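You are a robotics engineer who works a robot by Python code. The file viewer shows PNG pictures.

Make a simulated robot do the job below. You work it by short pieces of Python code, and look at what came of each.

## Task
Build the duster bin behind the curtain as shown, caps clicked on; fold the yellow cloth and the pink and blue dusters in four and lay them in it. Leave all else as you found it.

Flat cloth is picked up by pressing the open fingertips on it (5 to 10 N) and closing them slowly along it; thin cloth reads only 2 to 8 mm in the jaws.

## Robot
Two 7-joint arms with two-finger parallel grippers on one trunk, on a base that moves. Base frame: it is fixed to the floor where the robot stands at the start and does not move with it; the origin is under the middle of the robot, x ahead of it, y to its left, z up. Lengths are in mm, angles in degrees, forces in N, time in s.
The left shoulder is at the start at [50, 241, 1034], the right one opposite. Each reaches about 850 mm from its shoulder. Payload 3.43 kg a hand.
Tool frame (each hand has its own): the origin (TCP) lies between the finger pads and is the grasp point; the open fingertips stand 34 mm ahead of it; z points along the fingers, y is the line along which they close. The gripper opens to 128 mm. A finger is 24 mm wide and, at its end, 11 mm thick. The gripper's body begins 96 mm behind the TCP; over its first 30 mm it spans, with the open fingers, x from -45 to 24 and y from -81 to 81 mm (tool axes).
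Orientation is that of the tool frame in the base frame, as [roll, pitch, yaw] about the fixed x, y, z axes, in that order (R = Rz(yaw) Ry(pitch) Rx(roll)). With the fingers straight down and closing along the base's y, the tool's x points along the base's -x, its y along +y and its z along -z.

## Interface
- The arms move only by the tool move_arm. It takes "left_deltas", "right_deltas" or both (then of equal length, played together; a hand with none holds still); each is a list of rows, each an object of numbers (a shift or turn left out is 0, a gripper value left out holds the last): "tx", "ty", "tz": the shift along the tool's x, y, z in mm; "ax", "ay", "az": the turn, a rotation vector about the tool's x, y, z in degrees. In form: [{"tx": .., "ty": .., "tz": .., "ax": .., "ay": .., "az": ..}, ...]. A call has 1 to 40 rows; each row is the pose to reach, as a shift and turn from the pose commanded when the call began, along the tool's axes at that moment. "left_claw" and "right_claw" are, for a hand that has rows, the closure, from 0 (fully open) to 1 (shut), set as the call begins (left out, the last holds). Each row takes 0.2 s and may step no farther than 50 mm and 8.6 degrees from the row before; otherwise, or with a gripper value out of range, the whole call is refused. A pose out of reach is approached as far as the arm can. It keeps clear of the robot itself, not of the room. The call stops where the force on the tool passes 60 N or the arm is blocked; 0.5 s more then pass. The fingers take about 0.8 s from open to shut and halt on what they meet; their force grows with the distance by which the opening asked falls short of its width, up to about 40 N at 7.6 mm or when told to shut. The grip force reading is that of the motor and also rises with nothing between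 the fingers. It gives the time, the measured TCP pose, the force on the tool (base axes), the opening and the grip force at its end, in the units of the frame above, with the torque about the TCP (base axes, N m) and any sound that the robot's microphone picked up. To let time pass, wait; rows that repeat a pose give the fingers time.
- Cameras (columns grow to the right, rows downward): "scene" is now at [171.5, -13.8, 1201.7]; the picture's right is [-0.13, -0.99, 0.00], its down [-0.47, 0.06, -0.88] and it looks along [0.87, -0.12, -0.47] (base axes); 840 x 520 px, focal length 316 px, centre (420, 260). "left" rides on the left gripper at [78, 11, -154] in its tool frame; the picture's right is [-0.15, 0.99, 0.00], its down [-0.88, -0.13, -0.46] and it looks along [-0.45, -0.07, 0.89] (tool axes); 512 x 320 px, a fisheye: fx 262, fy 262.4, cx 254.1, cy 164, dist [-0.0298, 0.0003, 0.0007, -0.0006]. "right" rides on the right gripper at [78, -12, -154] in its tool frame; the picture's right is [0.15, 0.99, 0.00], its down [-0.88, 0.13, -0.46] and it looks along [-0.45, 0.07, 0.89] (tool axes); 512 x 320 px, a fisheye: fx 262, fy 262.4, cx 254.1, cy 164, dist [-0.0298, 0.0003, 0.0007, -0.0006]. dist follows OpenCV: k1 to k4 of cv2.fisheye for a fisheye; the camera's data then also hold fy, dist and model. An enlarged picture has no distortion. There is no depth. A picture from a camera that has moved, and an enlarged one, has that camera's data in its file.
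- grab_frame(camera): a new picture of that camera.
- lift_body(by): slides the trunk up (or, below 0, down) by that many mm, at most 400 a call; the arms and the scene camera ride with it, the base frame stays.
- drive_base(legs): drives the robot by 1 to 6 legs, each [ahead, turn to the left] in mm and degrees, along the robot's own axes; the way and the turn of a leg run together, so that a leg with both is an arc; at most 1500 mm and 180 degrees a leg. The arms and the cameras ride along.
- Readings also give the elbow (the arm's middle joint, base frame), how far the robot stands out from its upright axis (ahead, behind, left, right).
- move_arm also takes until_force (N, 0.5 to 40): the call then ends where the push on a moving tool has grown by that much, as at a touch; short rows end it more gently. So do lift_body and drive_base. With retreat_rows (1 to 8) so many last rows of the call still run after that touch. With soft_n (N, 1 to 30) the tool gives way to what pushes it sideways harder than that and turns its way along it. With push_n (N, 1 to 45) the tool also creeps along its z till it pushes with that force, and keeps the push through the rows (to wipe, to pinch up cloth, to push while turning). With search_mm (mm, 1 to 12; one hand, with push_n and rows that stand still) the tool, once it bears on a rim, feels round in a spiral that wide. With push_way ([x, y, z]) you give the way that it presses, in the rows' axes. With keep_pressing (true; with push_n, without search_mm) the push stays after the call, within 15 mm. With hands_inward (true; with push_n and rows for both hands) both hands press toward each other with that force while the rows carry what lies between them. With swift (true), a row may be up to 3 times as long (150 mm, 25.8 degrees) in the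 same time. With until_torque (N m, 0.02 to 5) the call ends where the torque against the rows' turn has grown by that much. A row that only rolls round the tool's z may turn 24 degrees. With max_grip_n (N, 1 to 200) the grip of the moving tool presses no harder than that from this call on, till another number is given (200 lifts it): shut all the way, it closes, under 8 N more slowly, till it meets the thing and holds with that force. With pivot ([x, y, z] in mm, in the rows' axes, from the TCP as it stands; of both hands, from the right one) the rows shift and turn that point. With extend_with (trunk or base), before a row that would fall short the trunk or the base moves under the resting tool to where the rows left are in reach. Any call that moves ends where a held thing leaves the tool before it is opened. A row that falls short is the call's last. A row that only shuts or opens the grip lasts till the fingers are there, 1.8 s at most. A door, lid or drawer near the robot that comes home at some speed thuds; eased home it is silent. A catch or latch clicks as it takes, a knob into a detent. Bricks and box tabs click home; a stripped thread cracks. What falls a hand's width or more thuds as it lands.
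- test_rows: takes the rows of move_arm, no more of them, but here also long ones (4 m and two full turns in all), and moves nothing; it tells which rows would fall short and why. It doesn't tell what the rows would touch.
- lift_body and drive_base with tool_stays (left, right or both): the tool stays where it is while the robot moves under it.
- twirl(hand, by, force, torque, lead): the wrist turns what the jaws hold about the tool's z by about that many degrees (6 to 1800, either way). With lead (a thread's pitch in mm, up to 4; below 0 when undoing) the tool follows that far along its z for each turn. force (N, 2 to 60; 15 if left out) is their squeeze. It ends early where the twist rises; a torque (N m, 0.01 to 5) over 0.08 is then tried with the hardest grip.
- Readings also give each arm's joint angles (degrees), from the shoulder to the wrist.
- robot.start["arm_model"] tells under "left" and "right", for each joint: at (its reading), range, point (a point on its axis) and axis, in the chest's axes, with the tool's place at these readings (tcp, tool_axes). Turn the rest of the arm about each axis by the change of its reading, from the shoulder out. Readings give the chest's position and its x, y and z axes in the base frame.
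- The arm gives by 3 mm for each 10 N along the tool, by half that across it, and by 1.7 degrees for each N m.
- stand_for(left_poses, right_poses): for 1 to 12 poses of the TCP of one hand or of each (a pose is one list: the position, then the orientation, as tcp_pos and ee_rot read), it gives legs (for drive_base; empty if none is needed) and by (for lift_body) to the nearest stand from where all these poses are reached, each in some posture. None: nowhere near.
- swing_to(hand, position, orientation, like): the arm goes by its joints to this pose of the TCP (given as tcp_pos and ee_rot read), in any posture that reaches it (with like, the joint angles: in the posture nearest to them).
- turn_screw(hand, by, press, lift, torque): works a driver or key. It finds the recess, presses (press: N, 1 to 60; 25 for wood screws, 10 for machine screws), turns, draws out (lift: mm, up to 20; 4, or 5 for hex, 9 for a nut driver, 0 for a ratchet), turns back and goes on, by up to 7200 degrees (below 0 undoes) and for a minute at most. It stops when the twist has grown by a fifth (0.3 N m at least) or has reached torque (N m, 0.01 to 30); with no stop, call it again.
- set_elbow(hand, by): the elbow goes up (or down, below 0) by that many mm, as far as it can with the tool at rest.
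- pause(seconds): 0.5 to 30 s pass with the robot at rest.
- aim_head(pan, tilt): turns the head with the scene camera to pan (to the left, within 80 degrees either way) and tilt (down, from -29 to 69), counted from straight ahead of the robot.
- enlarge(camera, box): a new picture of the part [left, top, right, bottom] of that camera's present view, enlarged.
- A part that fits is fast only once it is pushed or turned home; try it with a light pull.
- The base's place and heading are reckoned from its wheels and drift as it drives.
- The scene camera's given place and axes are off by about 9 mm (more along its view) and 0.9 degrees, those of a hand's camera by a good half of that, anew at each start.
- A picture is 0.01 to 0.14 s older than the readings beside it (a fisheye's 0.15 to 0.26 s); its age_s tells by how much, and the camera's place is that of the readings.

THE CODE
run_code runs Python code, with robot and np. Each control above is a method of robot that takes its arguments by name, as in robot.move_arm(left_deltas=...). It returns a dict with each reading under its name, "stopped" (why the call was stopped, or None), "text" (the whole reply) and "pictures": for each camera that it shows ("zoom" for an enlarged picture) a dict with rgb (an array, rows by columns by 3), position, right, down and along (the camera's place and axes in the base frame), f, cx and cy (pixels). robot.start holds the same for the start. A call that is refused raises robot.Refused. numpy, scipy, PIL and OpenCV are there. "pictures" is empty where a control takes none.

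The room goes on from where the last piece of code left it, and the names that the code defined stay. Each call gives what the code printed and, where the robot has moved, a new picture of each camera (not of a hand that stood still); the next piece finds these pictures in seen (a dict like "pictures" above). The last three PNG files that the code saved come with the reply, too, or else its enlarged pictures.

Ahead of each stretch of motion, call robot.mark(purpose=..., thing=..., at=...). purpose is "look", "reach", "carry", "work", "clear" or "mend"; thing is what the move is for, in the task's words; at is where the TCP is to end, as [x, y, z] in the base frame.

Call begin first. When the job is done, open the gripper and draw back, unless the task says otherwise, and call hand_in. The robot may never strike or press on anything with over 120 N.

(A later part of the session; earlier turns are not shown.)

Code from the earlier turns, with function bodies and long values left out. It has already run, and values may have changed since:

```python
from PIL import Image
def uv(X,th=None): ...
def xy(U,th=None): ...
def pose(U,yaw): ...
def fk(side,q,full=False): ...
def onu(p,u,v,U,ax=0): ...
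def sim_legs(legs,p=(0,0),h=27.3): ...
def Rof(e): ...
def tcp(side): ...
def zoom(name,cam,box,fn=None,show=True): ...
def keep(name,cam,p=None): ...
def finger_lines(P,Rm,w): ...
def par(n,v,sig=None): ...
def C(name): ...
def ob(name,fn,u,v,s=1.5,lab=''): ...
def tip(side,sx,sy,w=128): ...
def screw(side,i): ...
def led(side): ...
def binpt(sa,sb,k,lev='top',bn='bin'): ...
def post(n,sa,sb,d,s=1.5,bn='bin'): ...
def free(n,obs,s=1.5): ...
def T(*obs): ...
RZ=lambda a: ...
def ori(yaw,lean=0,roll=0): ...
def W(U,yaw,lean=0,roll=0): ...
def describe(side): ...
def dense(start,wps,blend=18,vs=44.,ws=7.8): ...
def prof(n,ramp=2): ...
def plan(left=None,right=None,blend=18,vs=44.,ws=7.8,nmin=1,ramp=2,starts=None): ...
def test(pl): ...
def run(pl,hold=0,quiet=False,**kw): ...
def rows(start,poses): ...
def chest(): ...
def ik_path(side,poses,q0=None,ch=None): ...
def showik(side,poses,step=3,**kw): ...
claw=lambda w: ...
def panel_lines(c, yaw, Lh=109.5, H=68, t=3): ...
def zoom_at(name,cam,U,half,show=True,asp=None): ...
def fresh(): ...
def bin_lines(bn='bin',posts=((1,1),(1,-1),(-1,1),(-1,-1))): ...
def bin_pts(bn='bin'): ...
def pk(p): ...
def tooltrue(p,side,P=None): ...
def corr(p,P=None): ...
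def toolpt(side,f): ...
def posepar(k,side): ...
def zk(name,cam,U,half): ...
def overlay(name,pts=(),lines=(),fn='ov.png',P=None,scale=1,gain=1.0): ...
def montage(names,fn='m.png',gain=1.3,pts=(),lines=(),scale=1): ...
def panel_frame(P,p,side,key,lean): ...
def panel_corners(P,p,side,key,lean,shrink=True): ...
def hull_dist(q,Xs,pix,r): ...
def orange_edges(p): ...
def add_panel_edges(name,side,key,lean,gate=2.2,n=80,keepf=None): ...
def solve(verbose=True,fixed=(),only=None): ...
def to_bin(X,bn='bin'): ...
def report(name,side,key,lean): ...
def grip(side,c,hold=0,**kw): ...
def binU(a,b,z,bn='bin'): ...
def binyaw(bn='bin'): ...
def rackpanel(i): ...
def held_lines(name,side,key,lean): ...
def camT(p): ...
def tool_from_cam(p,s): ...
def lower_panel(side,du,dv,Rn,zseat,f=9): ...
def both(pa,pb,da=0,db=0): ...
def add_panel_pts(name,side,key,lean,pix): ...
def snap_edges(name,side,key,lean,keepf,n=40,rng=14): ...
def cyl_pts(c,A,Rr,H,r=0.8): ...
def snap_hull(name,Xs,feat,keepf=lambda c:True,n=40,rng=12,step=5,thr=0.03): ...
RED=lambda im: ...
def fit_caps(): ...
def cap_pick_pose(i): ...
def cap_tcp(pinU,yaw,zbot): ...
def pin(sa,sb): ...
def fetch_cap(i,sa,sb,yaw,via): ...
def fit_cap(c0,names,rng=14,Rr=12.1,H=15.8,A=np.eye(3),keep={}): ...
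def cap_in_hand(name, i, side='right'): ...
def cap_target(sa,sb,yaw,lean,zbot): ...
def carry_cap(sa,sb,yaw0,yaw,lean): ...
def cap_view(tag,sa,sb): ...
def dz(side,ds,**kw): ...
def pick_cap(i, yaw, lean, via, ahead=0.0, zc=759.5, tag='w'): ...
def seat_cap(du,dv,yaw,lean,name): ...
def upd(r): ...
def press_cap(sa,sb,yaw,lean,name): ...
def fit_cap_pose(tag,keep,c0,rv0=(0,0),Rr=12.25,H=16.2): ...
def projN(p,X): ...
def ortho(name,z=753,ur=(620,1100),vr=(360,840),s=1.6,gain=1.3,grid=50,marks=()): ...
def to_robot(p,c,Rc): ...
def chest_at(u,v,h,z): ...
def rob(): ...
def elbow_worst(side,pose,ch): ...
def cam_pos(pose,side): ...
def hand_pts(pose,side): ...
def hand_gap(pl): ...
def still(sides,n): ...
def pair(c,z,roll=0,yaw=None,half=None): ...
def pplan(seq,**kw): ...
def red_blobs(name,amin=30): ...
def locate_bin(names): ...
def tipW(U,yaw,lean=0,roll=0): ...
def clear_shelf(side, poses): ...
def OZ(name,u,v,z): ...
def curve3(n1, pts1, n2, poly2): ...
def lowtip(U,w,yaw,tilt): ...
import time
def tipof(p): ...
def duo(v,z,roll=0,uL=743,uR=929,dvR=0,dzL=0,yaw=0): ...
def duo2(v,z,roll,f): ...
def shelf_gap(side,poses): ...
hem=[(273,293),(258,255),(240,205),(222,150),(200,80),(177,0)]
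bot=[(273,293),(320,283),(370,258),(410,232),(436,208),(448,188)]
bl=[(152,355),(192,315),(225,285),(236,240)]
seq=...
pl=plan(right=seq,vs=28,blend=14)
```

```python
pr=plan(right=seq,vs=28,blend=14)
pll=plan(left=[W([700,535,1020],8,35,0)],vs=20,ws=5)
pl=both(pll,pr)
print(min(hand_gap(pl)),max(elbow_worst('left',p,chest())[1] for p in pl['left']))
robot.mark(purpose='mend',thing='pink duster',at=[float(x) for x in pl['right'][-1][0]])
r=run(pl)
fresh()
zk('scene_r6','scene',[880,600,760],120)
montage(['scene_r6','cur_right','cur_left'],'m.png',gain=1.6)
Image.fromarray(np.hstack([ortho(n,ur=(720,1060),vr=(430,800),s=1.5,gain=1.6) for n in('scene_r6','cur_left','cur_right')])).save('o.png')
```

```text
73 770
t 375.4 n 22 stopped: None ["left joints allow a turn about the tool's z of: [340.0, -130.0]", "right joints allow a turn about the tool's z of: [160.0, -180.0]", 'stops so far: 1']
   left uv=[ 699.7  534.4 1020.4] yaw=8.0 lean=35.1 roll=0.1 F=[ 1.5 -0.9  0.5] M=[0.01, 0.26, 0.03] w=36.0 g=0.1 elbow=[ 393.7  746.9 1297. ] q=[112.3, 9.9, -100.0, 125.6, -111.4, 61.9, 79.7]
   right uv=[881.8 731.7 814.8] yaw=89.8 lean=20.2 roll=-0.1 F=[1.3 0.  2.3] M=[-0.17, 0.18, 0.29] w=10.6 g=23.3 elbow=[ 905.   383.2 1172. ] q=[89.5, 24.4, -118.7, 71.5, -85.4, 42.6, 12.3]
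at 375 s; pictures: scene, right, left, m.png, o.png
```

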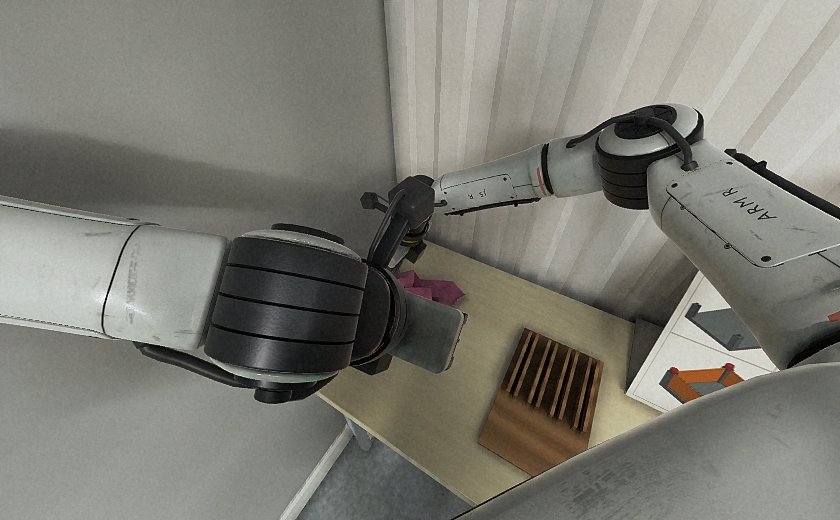

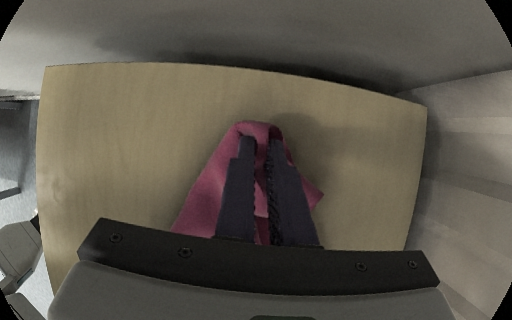

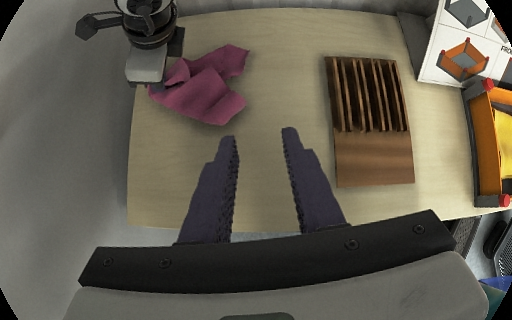

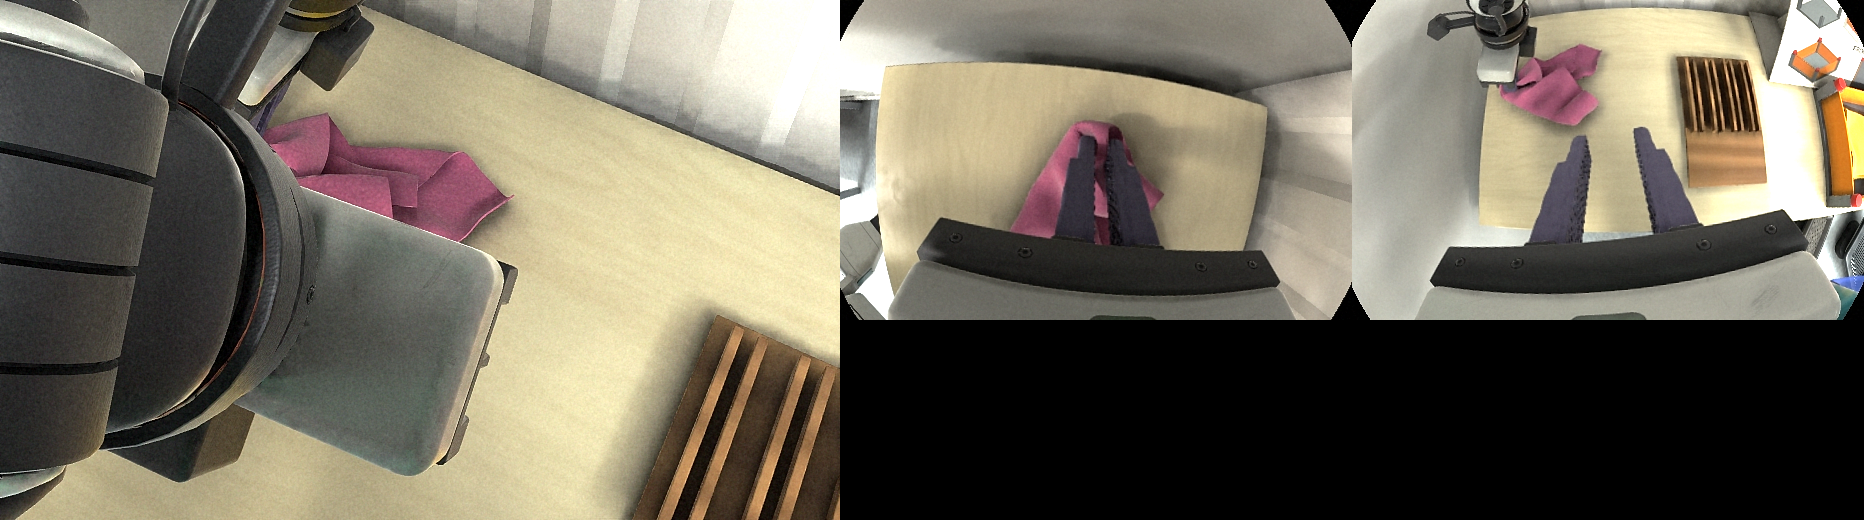

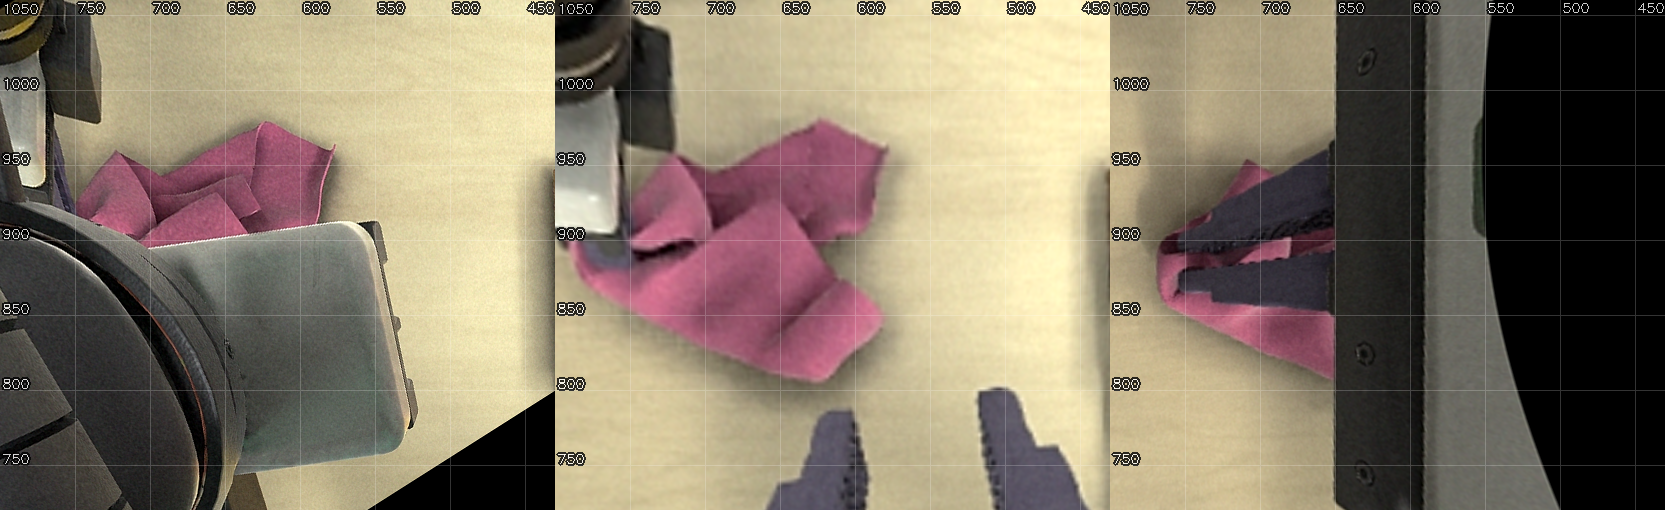

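```python
zoom('left_r7','left',[150,25,270,140],show=False); zoom('scene_r7','scene',[400,258,480,312],show=False); zoom('left_r8','left',[195,30,260,95],show=False)
montage(['left_r7','left_r8','scene_r7'],'m.png',gain=1.9)
```

```text
at 375 s; pictures: m.png
```

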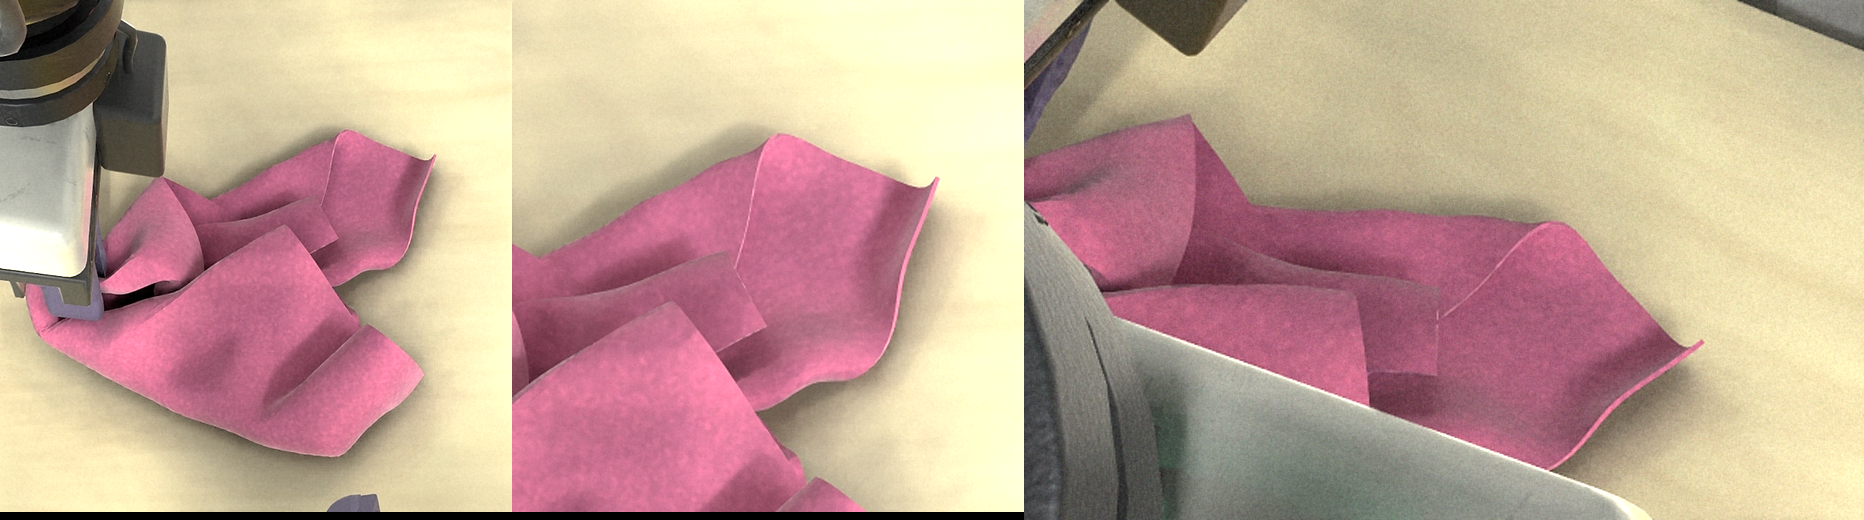

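```python
print('tip',T(('left_r8',426,178),('scene_r7',679,341)))
for x in curve3('scene_r7',[(650,367),(616,391),(585,412),(560,438),(532,465)],'left_r8',[(426,178),(418,205),(408,240),(395,280),(387,320),(378,350),(360,372),(310,380),(250,410)]): print(x)
print('bend',T(('left_r8',408,187),('scene_r7',660,346)),'fold',T(('left_r8',266,134),('scene_r7',528,223)))
print('T corner',T(('left_r8',253,326),('scene_r7',412,375)))
print([OZ('left_r8',*p,752).round() for p in[(370,230),(350,300),(345,165)]])
```

```text
tip (array([960.9, 575.1, 757.5]), [0.3, 0.3])
(array([951.4, 578.1, 755.4]), np.float64(0.2))
(array([937.7, 580.5, 759.5]), np.float64(0.1))
(array([925.6, 582.6, 763.5]), np.float64(0.1))
(array([917.1, 584.5, 761.8]), np.float64(0.2))
(array([909.7, 587.5, 757.7]), np.float64(0.1))
bend (array([966.6, 581.9, 744.7]), [0.3, 0.3]) fold (array([973.5, 622.1, 760.3]), [1.6, 1.6])
T corner (array([917. , 623.7, 758.7]), [0.2, 0.2])
[array([949., 592., 752.]), array([928., 597., 752.]), array([970., 600., 752.])]
at 375 s; pictures: none, as the robot has not moved
```

```python
robot.mark(purpose='mend',thing='pink duster',at=[float(x) for x in xy(np.array([922,583,787.]))])
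r=grip('right',claw(34),quiet=True)
seq=[tipW([884,722,840],85,16,0),tipW([905,650,850],35,5,0),tipW([922,583,805],-12,0,0)]
pl=plan(right=seq,vs=30,blend=14)
print(min(hand_gap(both({'left':[tcp('left')]},pl))),shelf_gap('right',pl['right']))
r=run(pl)
fresh()
zk('right_r9','right',[925,590,760],55); zk('left_r9','left',[925,590,765],30); zk('scene_r9','scene',[925,590,770],40)
montage(['right_r9','left_r9','scene_r9'],'m.png',gain=1.9)
Image.fromarray(np.hstack([ortho(n,ur=(860,1000),vr=(530,670),s=3.5,gain=1.8,grid=10) for n in('right_r9','left_r9','scene_r9')])).save('o.png')
```

```text
114 (152, array([ 932.,  324., 1227.]))
t 380.0 n 17 stopped: None ["right joints allow a turn about the tool's z of: [70.0, -280.0]", 'stops so far: 1']
   right uv=[922.3 582.8 839.6] yaw=-12.1 lean=-0.1 roll=-0.1 F=[-1.9  0.7  1.5] M=[-0.26, -0.49, 0.09] w=34.6 g=0.0 elbow=[ 938.   314.7 1208.9] q=[97.8, 38.2, -122.8, 85.2, -80.5, 63.0, 109.4]
at 380 s; pictures: scene, right, m.png, o.png
```

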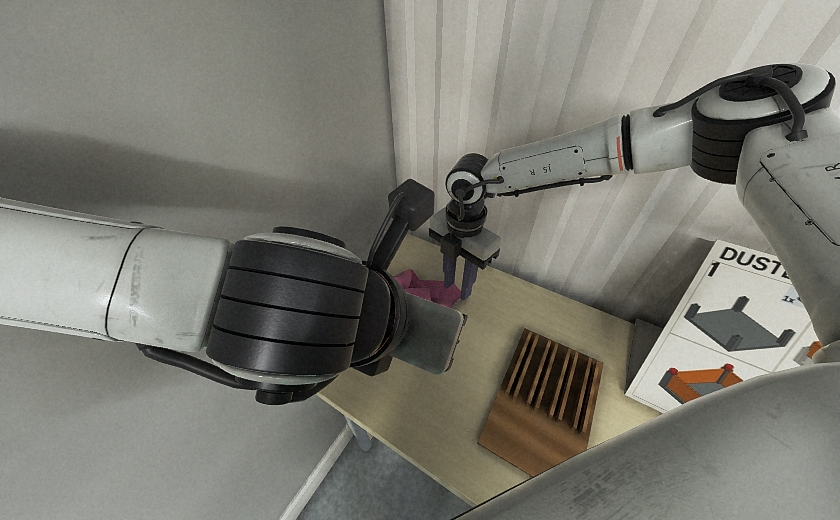

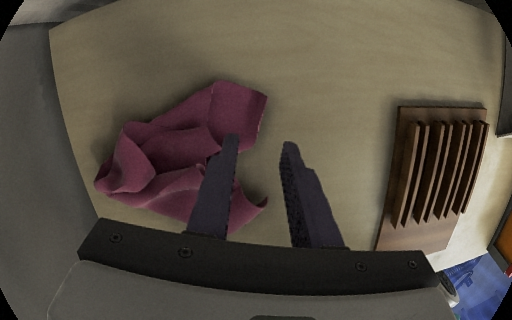

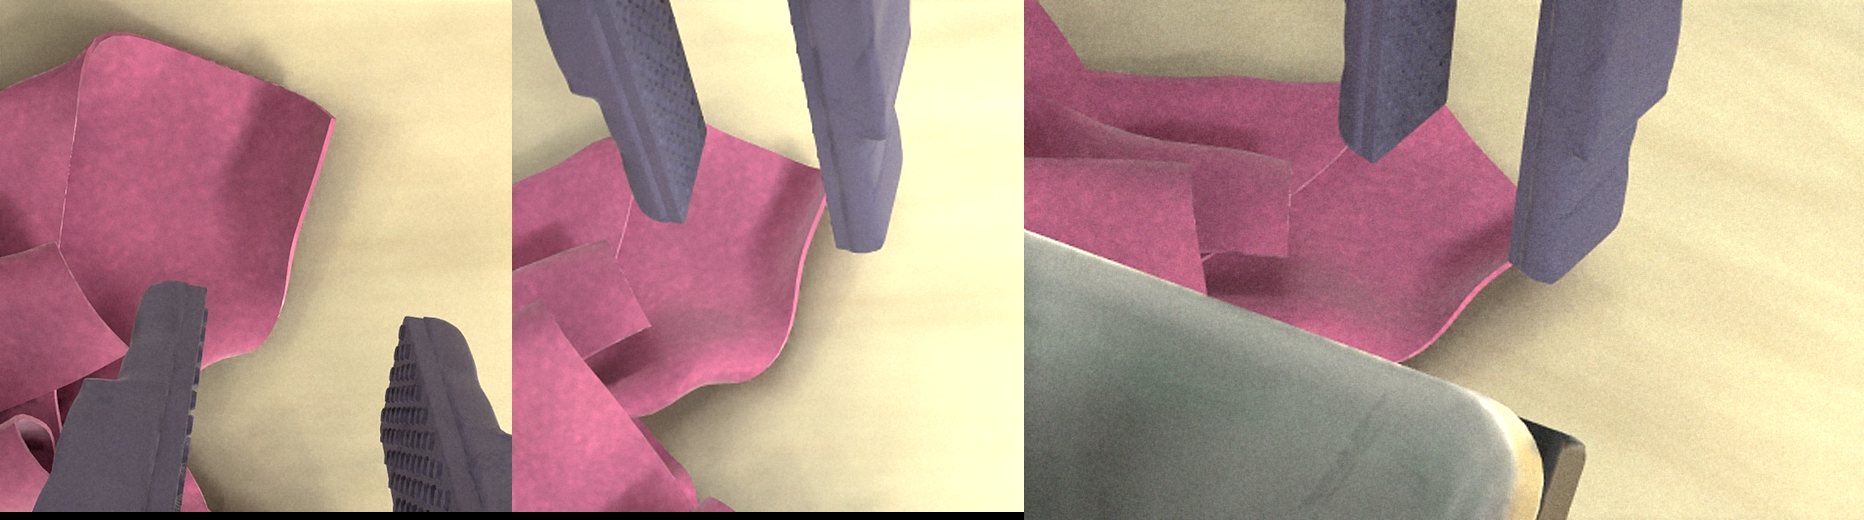

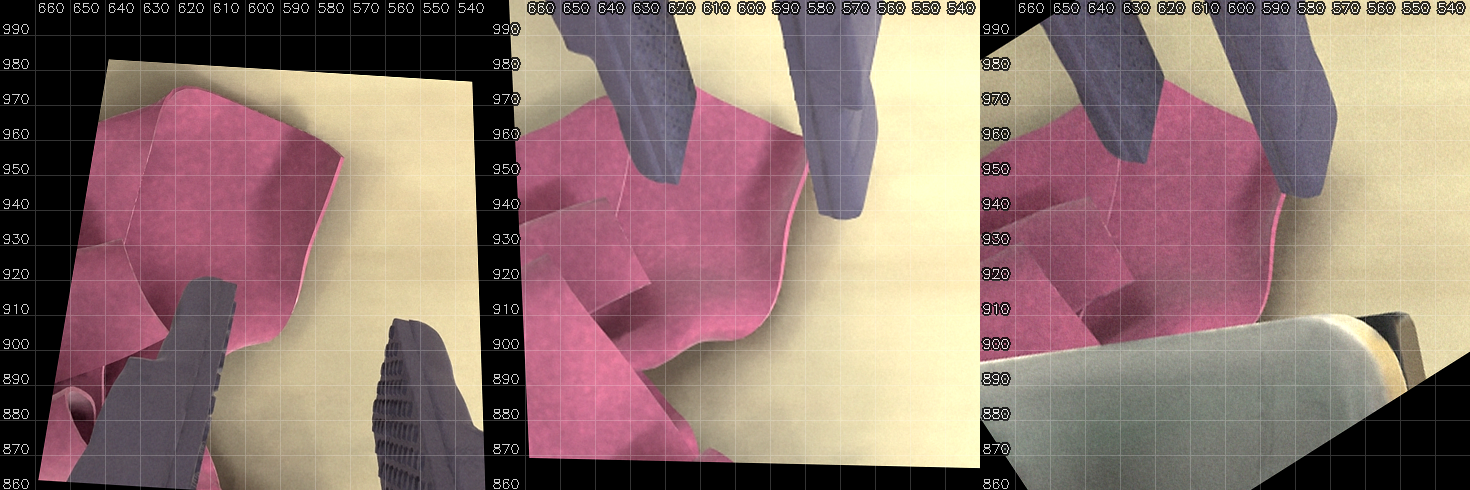

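```python
r=run(plan(right=[W([931,585,797],-16,0,0)],vs=22),quiet=True)
r=run(plan(right=[W([931,585,780],-16,0,0)],vs=4,ramp=1),until_force=5,quiet=True); print(describe('right'))
r=run(still(['right'],2),push_n=5,quiet=True); print(describe('right'))
r=run(still(['right'],6),push_n=5,right_claw=1,max_grip_n=7.5)
fresh()
zk('right_r10','right',[930,585,765],55); zk('left_r10','left',[925,590,765],30); zk('scene_r10','scene',[925,590,770],40)
montage(['right_r10','left_r10','scene_r10'],'m.png',gain=1.9)
```

```text
right uv=[931.  584.7 785.4] yaw=-15.8 lean=0.2 roll=0.1 F=[ 0.2 -0.8  4. ] M=[0.12, -0.15, 0.17] w=34.3 g=0.1 elbow=[ 933.2  328.  1178. ] q=[90.9, 35.6, -123.5, 78.9, -82.4, 57.9, 111.2]
right uv=[931.  584.7 785.4] yaw=-15.8 lean=0.2 roll=0.1 F=[ 0.5 -0.9  5. ] M=[0.1, -0.15, 0.17] w=34.3 g=0.0 elbow=[ 933.2  328.  1178. ] q=[90.8, 35.6, -123.5, 78.9, -82.4, 57.9, 111.2]
t 386.9 n 6 stopped: None ['left_mean force: [-1.87, -0.66, -0.04]', 'right_mean force: [0.77, 0.03, 4.69]', "right joints allow a turn about the tool's z of: [60.0, -280.0]", 'stops so far: 1']
   right uv=[930.6 584.6 785.4] yaw=-15.9 lean=0.1 roll=0.2 F=[0.9 0.7 4. ] M=[-0.14, 0.06, 0.07] w=2.0 g=17.6 elbow=[ 933.6  327.1 1178. ] q=[90.8, 35.7, -123.3, 79.0, -82.4, 57.8, 111.2]
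at 387 s; pictures: scene, right, m.png
```

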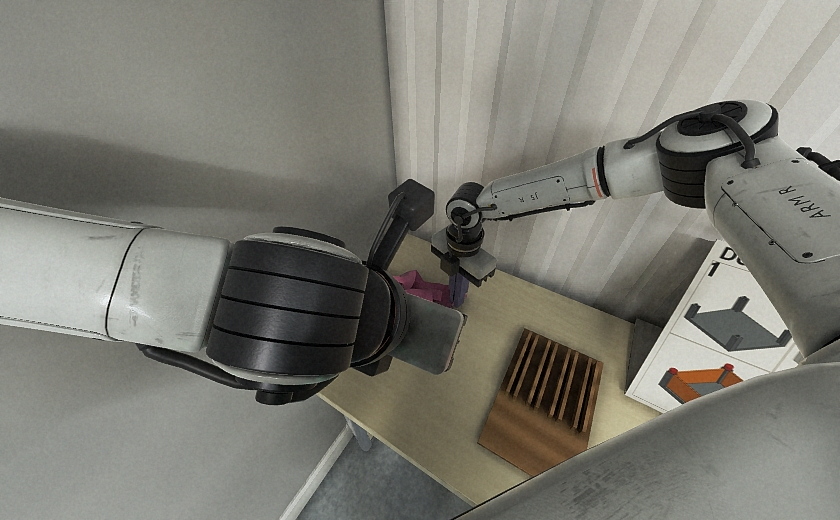

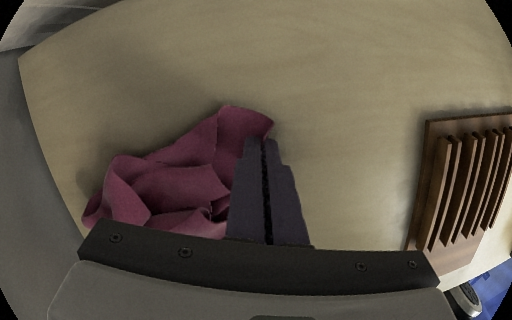

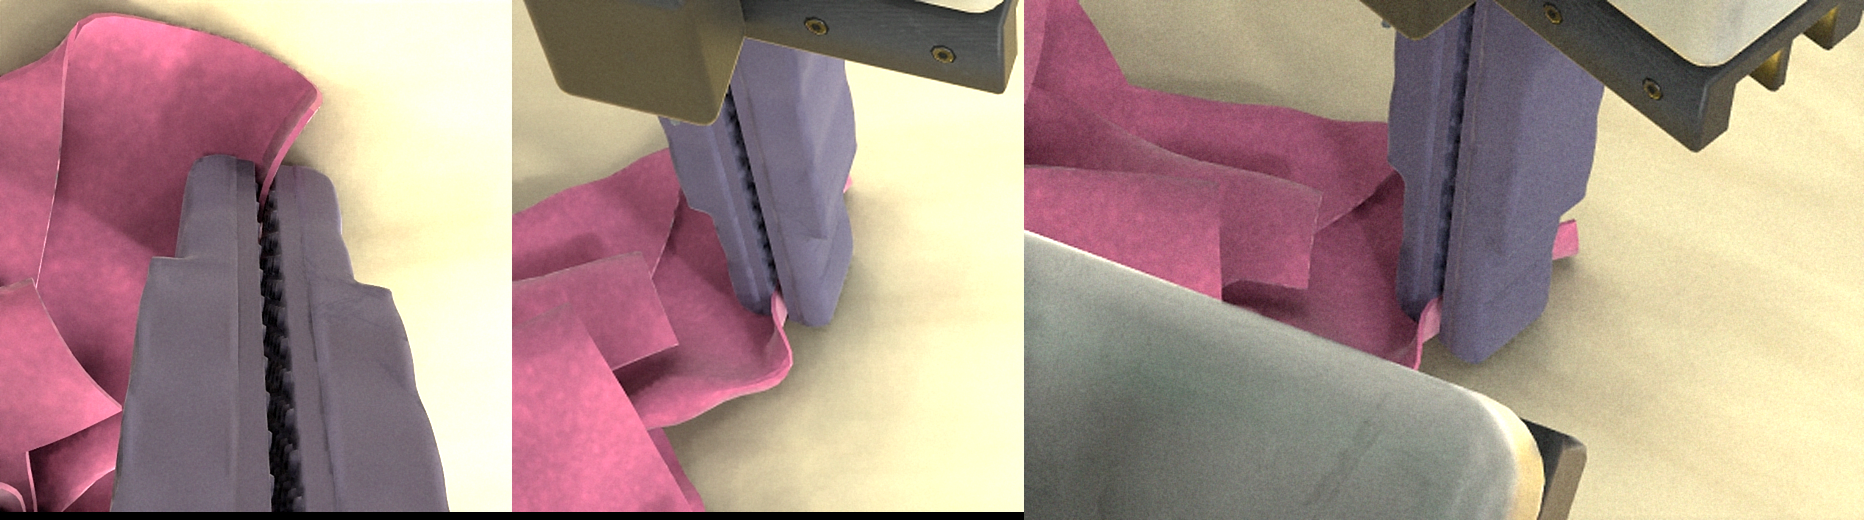

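```python
r=run(still(['right'],1),right_claw=1,max_grip_n=30,quiet=True); print(describe('right'))
pr=plan(right=[tipW([925,590,900],-5,0,0),tipW([925,570,1130],40,15,0),tipW([935,530,1300],92,45,0)],vs=30,ws=6.5,blend=25)
pll=plan(left=[W([755,510,1065],0,62,0)],vs=16,ws=4.5)
pl=both(pll,pr,da=len(pr['right'])-len(pll['left']))
test(pl); print(min(hand_gap(pl)),max(elbow_worst('left',p,chest())[1] for p in pl['left']),shelf_gap('right',pl['right']))
assert min(hand_gap(pl))>40 and shelf_gap('right',pl['right'])[0]>25
robot.mark(purpose='mend',thing='pink duster',at=[float(x) for x in pl['right'][-1][0]])
r=run(pl)
time.sleep(2.7)
fresh()
zk('scene_s1','scene',[915,510,1120],170); zk('left_s1','left',[915,510,1050],90); zk('right_s1','right',[915,510,1060],60)
montage(['scene_s1','left_s1','right_s1'],'m.png',gain=1.6)
```

```text
right uv=[930.8 584.7 785.3] yaw=-15.9 lean=-0.2 roll=-0.1 F=[-0.6  0.5  5.4] M=[-0.09, -0.25, 0.1] w=1.7 g=39.9 elbow=[ 933.2  328.  1177. ] q=[90.6, 35.6, -123.1, 78.4, -81.9, 58.1, 110.6]
24 rows: every row is in reach
136 770 (60, array([ 925.,  121., 1285.]))
t 392.7 n 24 stopped: None ["left joints allow a turn about the tool's z of: [310.0, -140.0]", "right joints allow a turn about the tool's z of: [170.0, -170.0]", 'stops so far: 1']
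   left uv=[ 755.3  510.  1065.1] yaw=0.3 lean=61.9 roll=-0.1 F=[-0.3 -3.5  0.8] M=[0.28, 0.23, 0.4] w=36.0 g=0.0 elbow=[ 399.7  759.1 1254. ] q=[103.5, 10.3, -101.5, 129.9, -151.4, 59.8, 92.2]
   right uv=[ 934.8  505.8 1322.6] yaw=91.8 lean=45.2 roll=-0.1 F=[ 0.8 -0.4  1. ] M=[-0.08, -0.08, 0.16] w=1.7 g=39.6 elbow=[ 924.9  119.8 1283. ] q=[137.8, 68.8, -89.9, 95.2, -63.2, 86.5, -0.8]
at 396 s; pictures: scene, right, left, m.png
```

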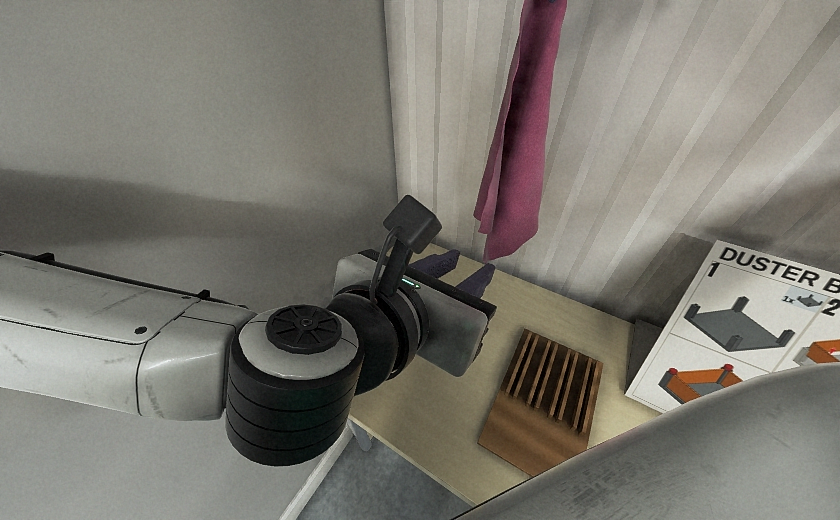

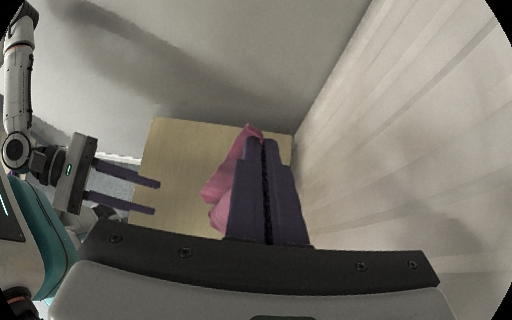

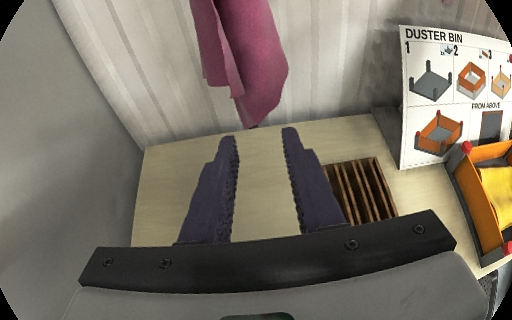

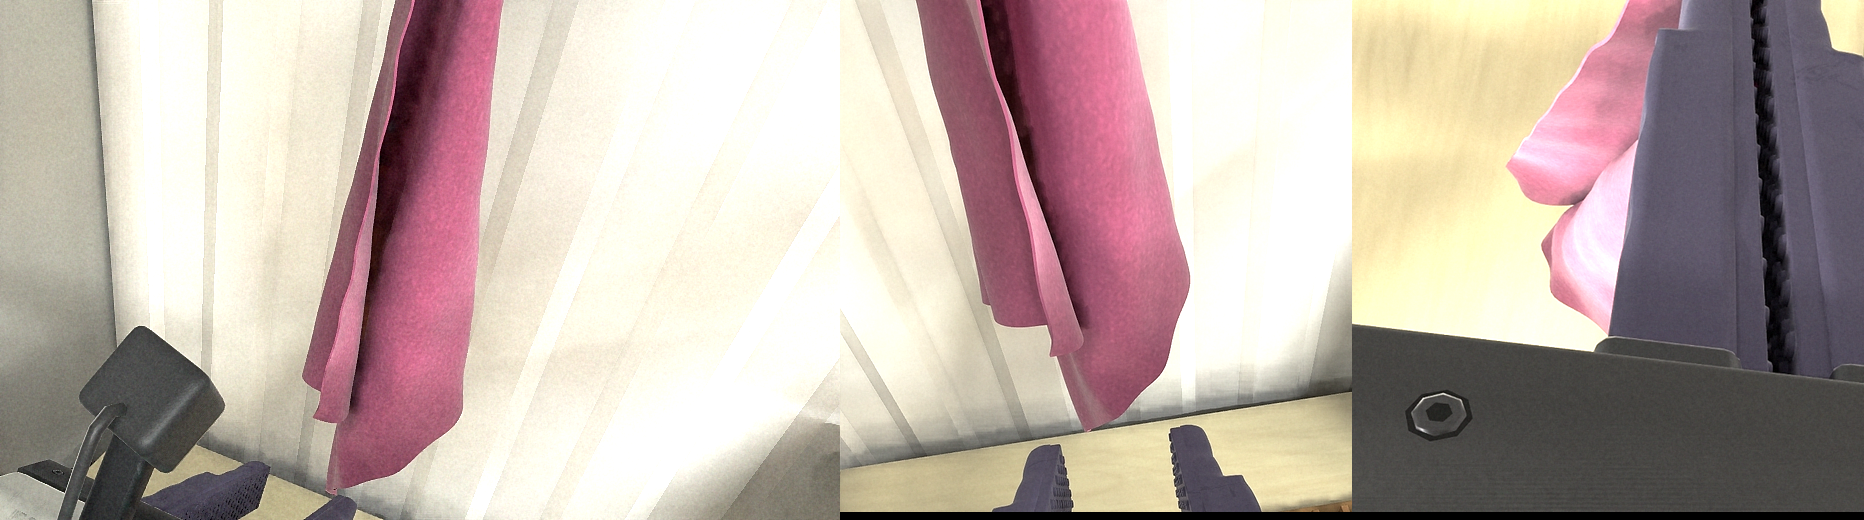

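```python
time.sleep(2)
zoom('scene_s2','scene',[450,0,630,111],show=False); zoom('right_s2','right',[185,110,305,240],show=False)
zoom('scene_s3','scene',[430,165,580,258],show=False); zoom('left_s3','left',[190,25,280,115],show=False); zoom('right_s3','right',[180,160,250,240],show=False)
montage(['scene_s2','right_s2'],'m.png',gain=1.7); montage(['scene_s3','left_s3','right_s3'],'m2.png',gain=1.6)
```

```text
at 396 s; pictures: m.png, m2.png
```

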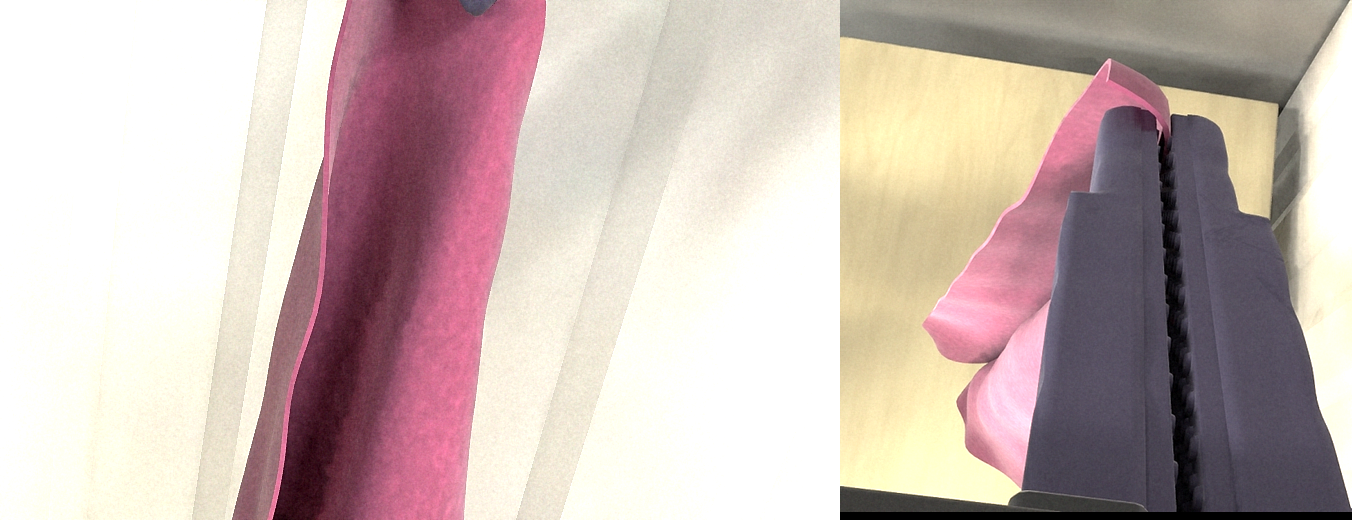

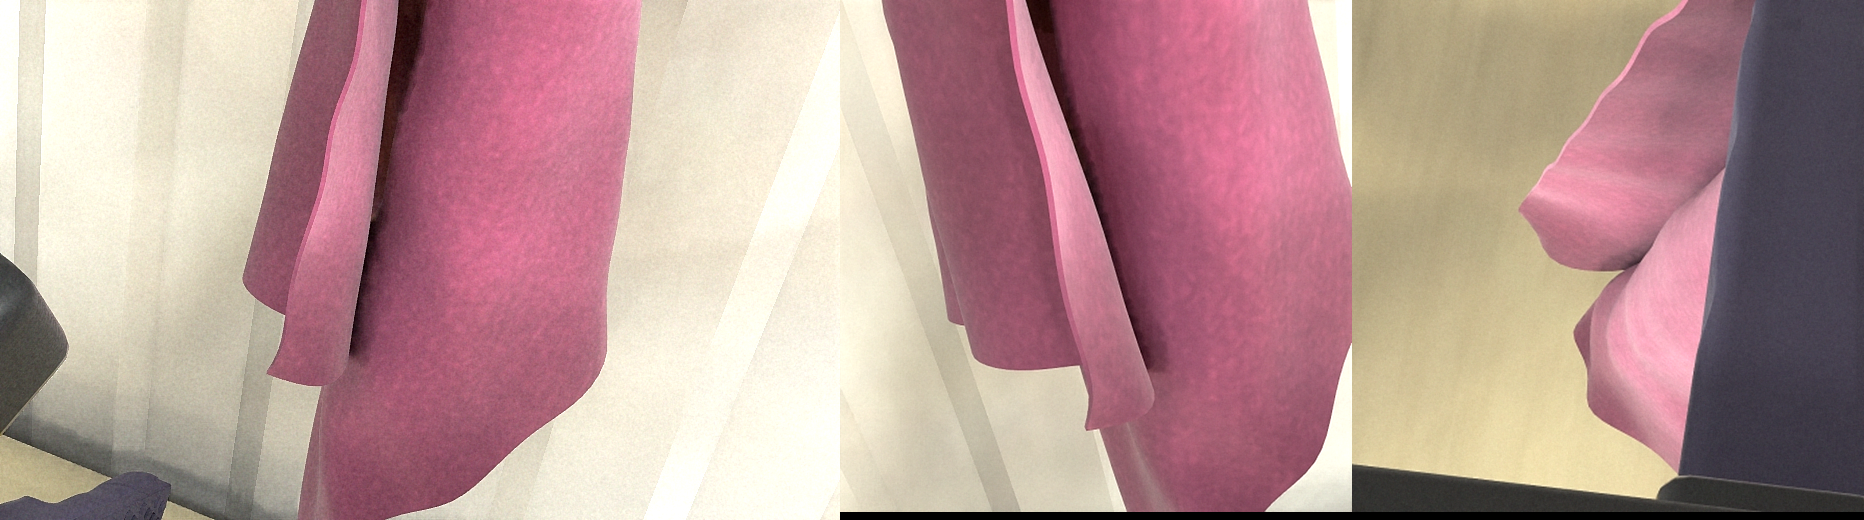

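```python
print('corner',T(('scene_s3',267,374),('left_s3',1086-840,430),('right_s3',1519-1352,208)))
hem=[(246,430),(250,405),(241,360),(228,300),(217,240),(207,170),(192,110),(176,60),(168,0)]
for x in curve3('scene_s3',[(279,350),(286,310),(297,255),(316,200),(330,130),(352,60)],'left_s3',hem): print('hem',x)
print('flap',[OZ('right_s3',u-1352,v,z).round() for u,v,z in[(1519,208,1030),(1550,260,1030),(1600,272,1030),(1625,270,1030),(1578,325,990),(1600,290,1030)]])
print('flap bottom',curve3('scene_s3',[(300,383),(325,386)],'left_s3',[(246,430),(270,426),(300,415),(314,398)]))
print('left pleat',curve3('scene_s3',[(245,285),(265,303),(283,314)],'left_s3',[(128,335),(137,362),(180,370),(240,366)]))
```

```text
corner (array([ 857.6,  535.9, 1039.4]), [0.5, 0.5, 0.1])
hem (array([ 860.7,  534.5, 1045.3]), np.float64(0.1))
hem (array([ 858.3,  533.4, 1060.4]), np.float64(0.5))
hem (array([ 856.7,  532.3, 1078.7]), np.float64(0.3))
hem (array([ 861.6,  531.6, 1091.9]), np.float64(0.2))
hem (array([ 865.1,  532.3, 1109. ]), np.float64(0.4))
hem (array([ 887.6,  537.4, 1114.2]), np.float64(22.0))
flap [array([ 856.,  538., 1030.]), array([ 868.,  524., 1030.]), array([ 883.,  523., 1030.]), array([ 890.,  525., 1030.]), array([876., 512., 990.]), array([ 884.,  518., 1030.])]
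flap bottom [(array([ 882. ,  534.5, 1018.6]), np.float64(3.2)), (array([923.7, 540.5, 984. ]), np.float64(1.9))]
left pleat [(array([ 910.4,  565.2, 1021. ]), np.float64(0.1)), (array([ 905.3,  556.5, 1021.4]), np.float64(0.2)), (array([ 895.7,  547.3, 1027.8]), np.float64(0.1))]
at 396 s; pictures: none, as the robot has not moved
```

```python
seq=[tipW([835,526,1072],-6,69,0),tipW([875,524,1068],-12,70,0)]
pl=plan(left=seq,vs=18,ws=5,blend=6)
test(pl); ew=[elbow_worst('left',p,chest())[1] for p in pl['left']]; print(ew)
for p in pl['left']: print(tipof(p).round(),end=' ')
assert max(ew)<779
robot.mark(purpose='mend',thing='pink duster',at=[float(x) for x in seq[-1][0]])
r=run(pl,left_claw=claw(33))
fresh()
zk('left_s4','left',[868,526,1072],70); zk('right_s4','right',[868,526,1072],40)
montage(['left_s4','right_s4','cur_scene'],'m1.png',gain=1.6)
```

```text
8 rows: every row is in reach
[770, 772, 774, 775, 775, 772, 770, 769]
[ 790.  512. 1051.] [ 800.  515. 1056.] [ 814.  519. 1062.] [ 828.  524. 1069.] [ 844.  526. 1071.] [ 859.  525. 1070.] [ 870.  524. 1069.] [ 875.  524. 1068.] t 397.7 n 8 stopped: None ["left joints allow a turn about the tool's z of: [260.0, -180.0]", 'stops so far: 1']
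   left uv=[ 843.9  530.2 1079.7] yaw=-12.2 lean=70.0 roll=0.0 F=[ 0.1 -5.6  1.6] M=[0.41, 0.26, 0.59] w=33.0 g=0.1 elbow=[ 399.   766.7 1209. ] q=[95.0, 11.2, -99.3, 109.7, -155.4, 32.0, 75.4]
at 398 s; pictures: scene, left, m1.png
```

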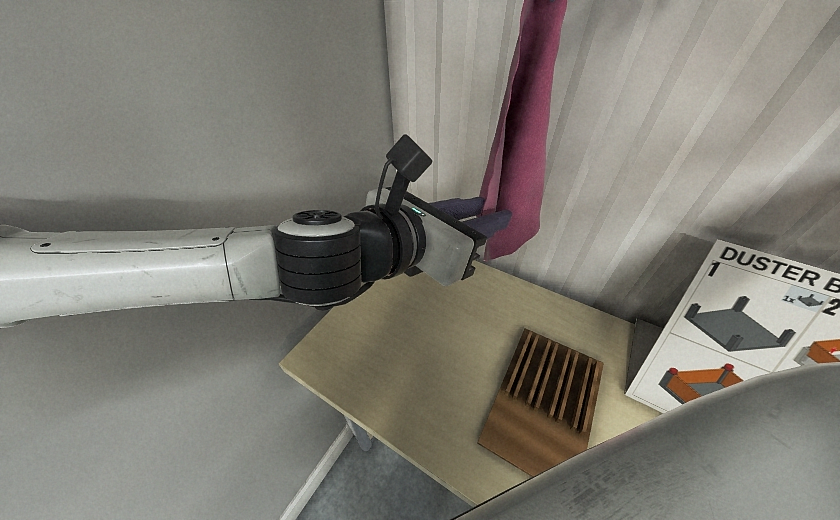

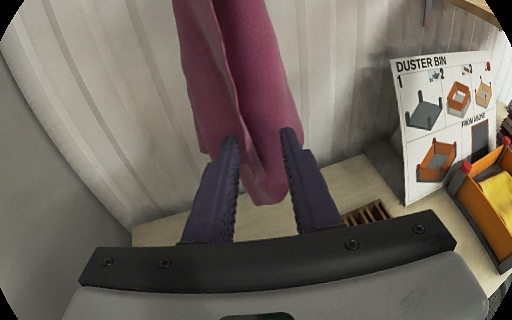

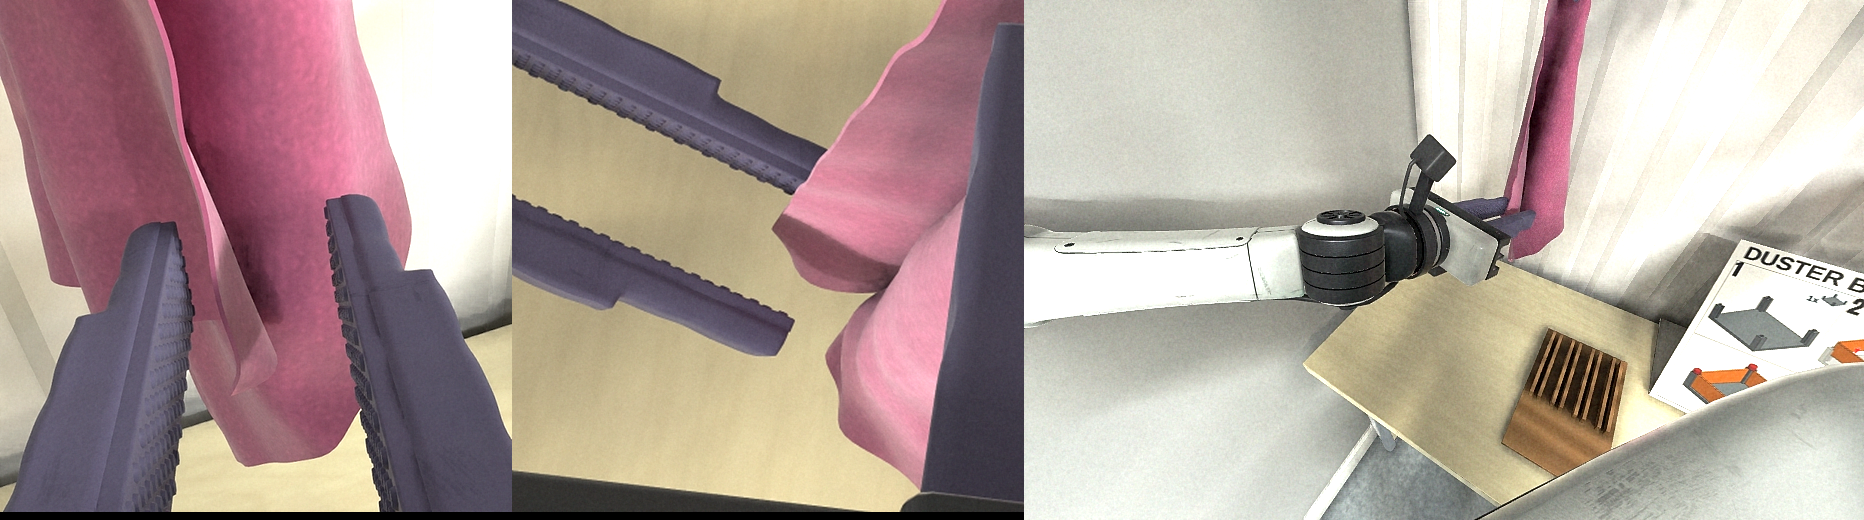

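```python
r=grip('left',1,max_grip_n=30)
pl=plan(left=[tipW([770,520,1090],-6,36,0),tipW([705,530,1120],0,2,0)],right=[tipW([948,530,1235],91,32,0),tipW([945,530,1120],90,22,0)],vs=24,ws=6,blend=18)
test(pl); print(min(hand_gap(pl))); dd=[round(np.linalg.norm(tipof(a)-tipof(b))) for a,b in zip(pl['left'],pl['right'])]; print(dd)
print(max(elbow_worst('left',p,chest())[1] for p in pl['left']),shelf_gap('right',pl['right']))
```

```text
t 399.4 n 1 stopped: None ['left_mean force: [-2.61, -5.0, 1.72]', 'right_mean force: [1.69, -0.96, 0.03]', "left joints allow a turn about the tool's z of: [260.0, -180.0]", 'stops so far: 1']
   left uv=[ 843.9  530.4 1079.5] yaw=-12.2 lean=70.0 roll=-0.0 F=[ 0.  -5.6  1.7] M=[0.41, 0.26, 0.57] w=1.7 g=39.8 elbow=[ 399.   766.7 1209. ] q=[95.0, 11.2, -99.3, 109.7, -155.5, 32.1, 75.5]
14 rows: every row is in reach
74
[234, 226, 218, 212, 210, 210, 211, 212, 213, 217, 222, 230, 237, 240]
770 (46, array([ 937.,  146., 1267.]))
at 399 s; pictures: scene, left
```

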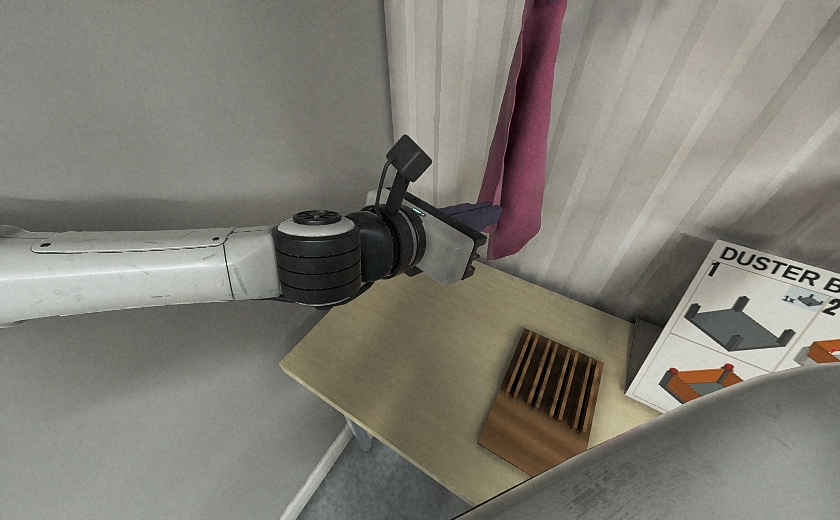

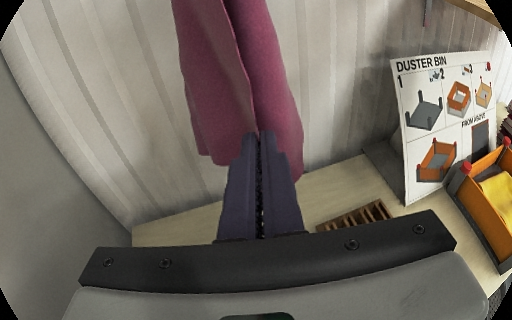

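```python
pl=plan(left=[tipW([770,520,1090],-6,36,0),tipW([707,530,1120],0,2,0)],right=[tipW([948,530,1235],91,32,0),tipW([945,530,1120],90,22,0)],vs=22,ws=6,blend=18)
robot.mark(purpose='work',thing='pink duster',at=[float(x) for x in pl['right'][-1][0]])
r=run(pl)
time.sleep(2.5)
fresh()
zk('scene_s5','scene',[825,530,990],200); zoom('left_s5','left',[170,0,320,150],show=False); zoom('right_s5','right',[110,70,330,240],show=False)
montage(['scene_s5','left_s5','right_s5'],'m1.png',gain=1.5)
```

```text
t 402.6 n 14 stopped: None ["left joints allow a turn about the tool's z of: [210.0, -170.0]", "right joints allow a turn about the tool's z of: [170.0, -170.0]", 'stops so far: 1']
   left uv=[ 705.6  529.7 1154.2] yaw=-0.3 lean=2.1 roll=0.1 F=[ 0.5  1.2 -3.2] M=[-0.2, -0.04, 0.02] w=1.7 g=40.1 elbow=[ 426.2  660.  1384. ] q=[130.5, -4.4, -95.7, 81.1, -49.9, 86.8, 28.3]
   right uv=[ 945.   517.5 1151.6] yaw=90.0 lean=22.3 roll=-0.2 F=[2.  2.9 2.8] M=[-0.66, 0.18, 0.14] w=1.7 g=39.4 elbow=[ 937.2  145.6 1267. ] q=[126.6, 66.6, -101.0, 102.8, -71.6, 86.5, 2.2]
at 405 s; pictures: scene, right, left, m1.png
```

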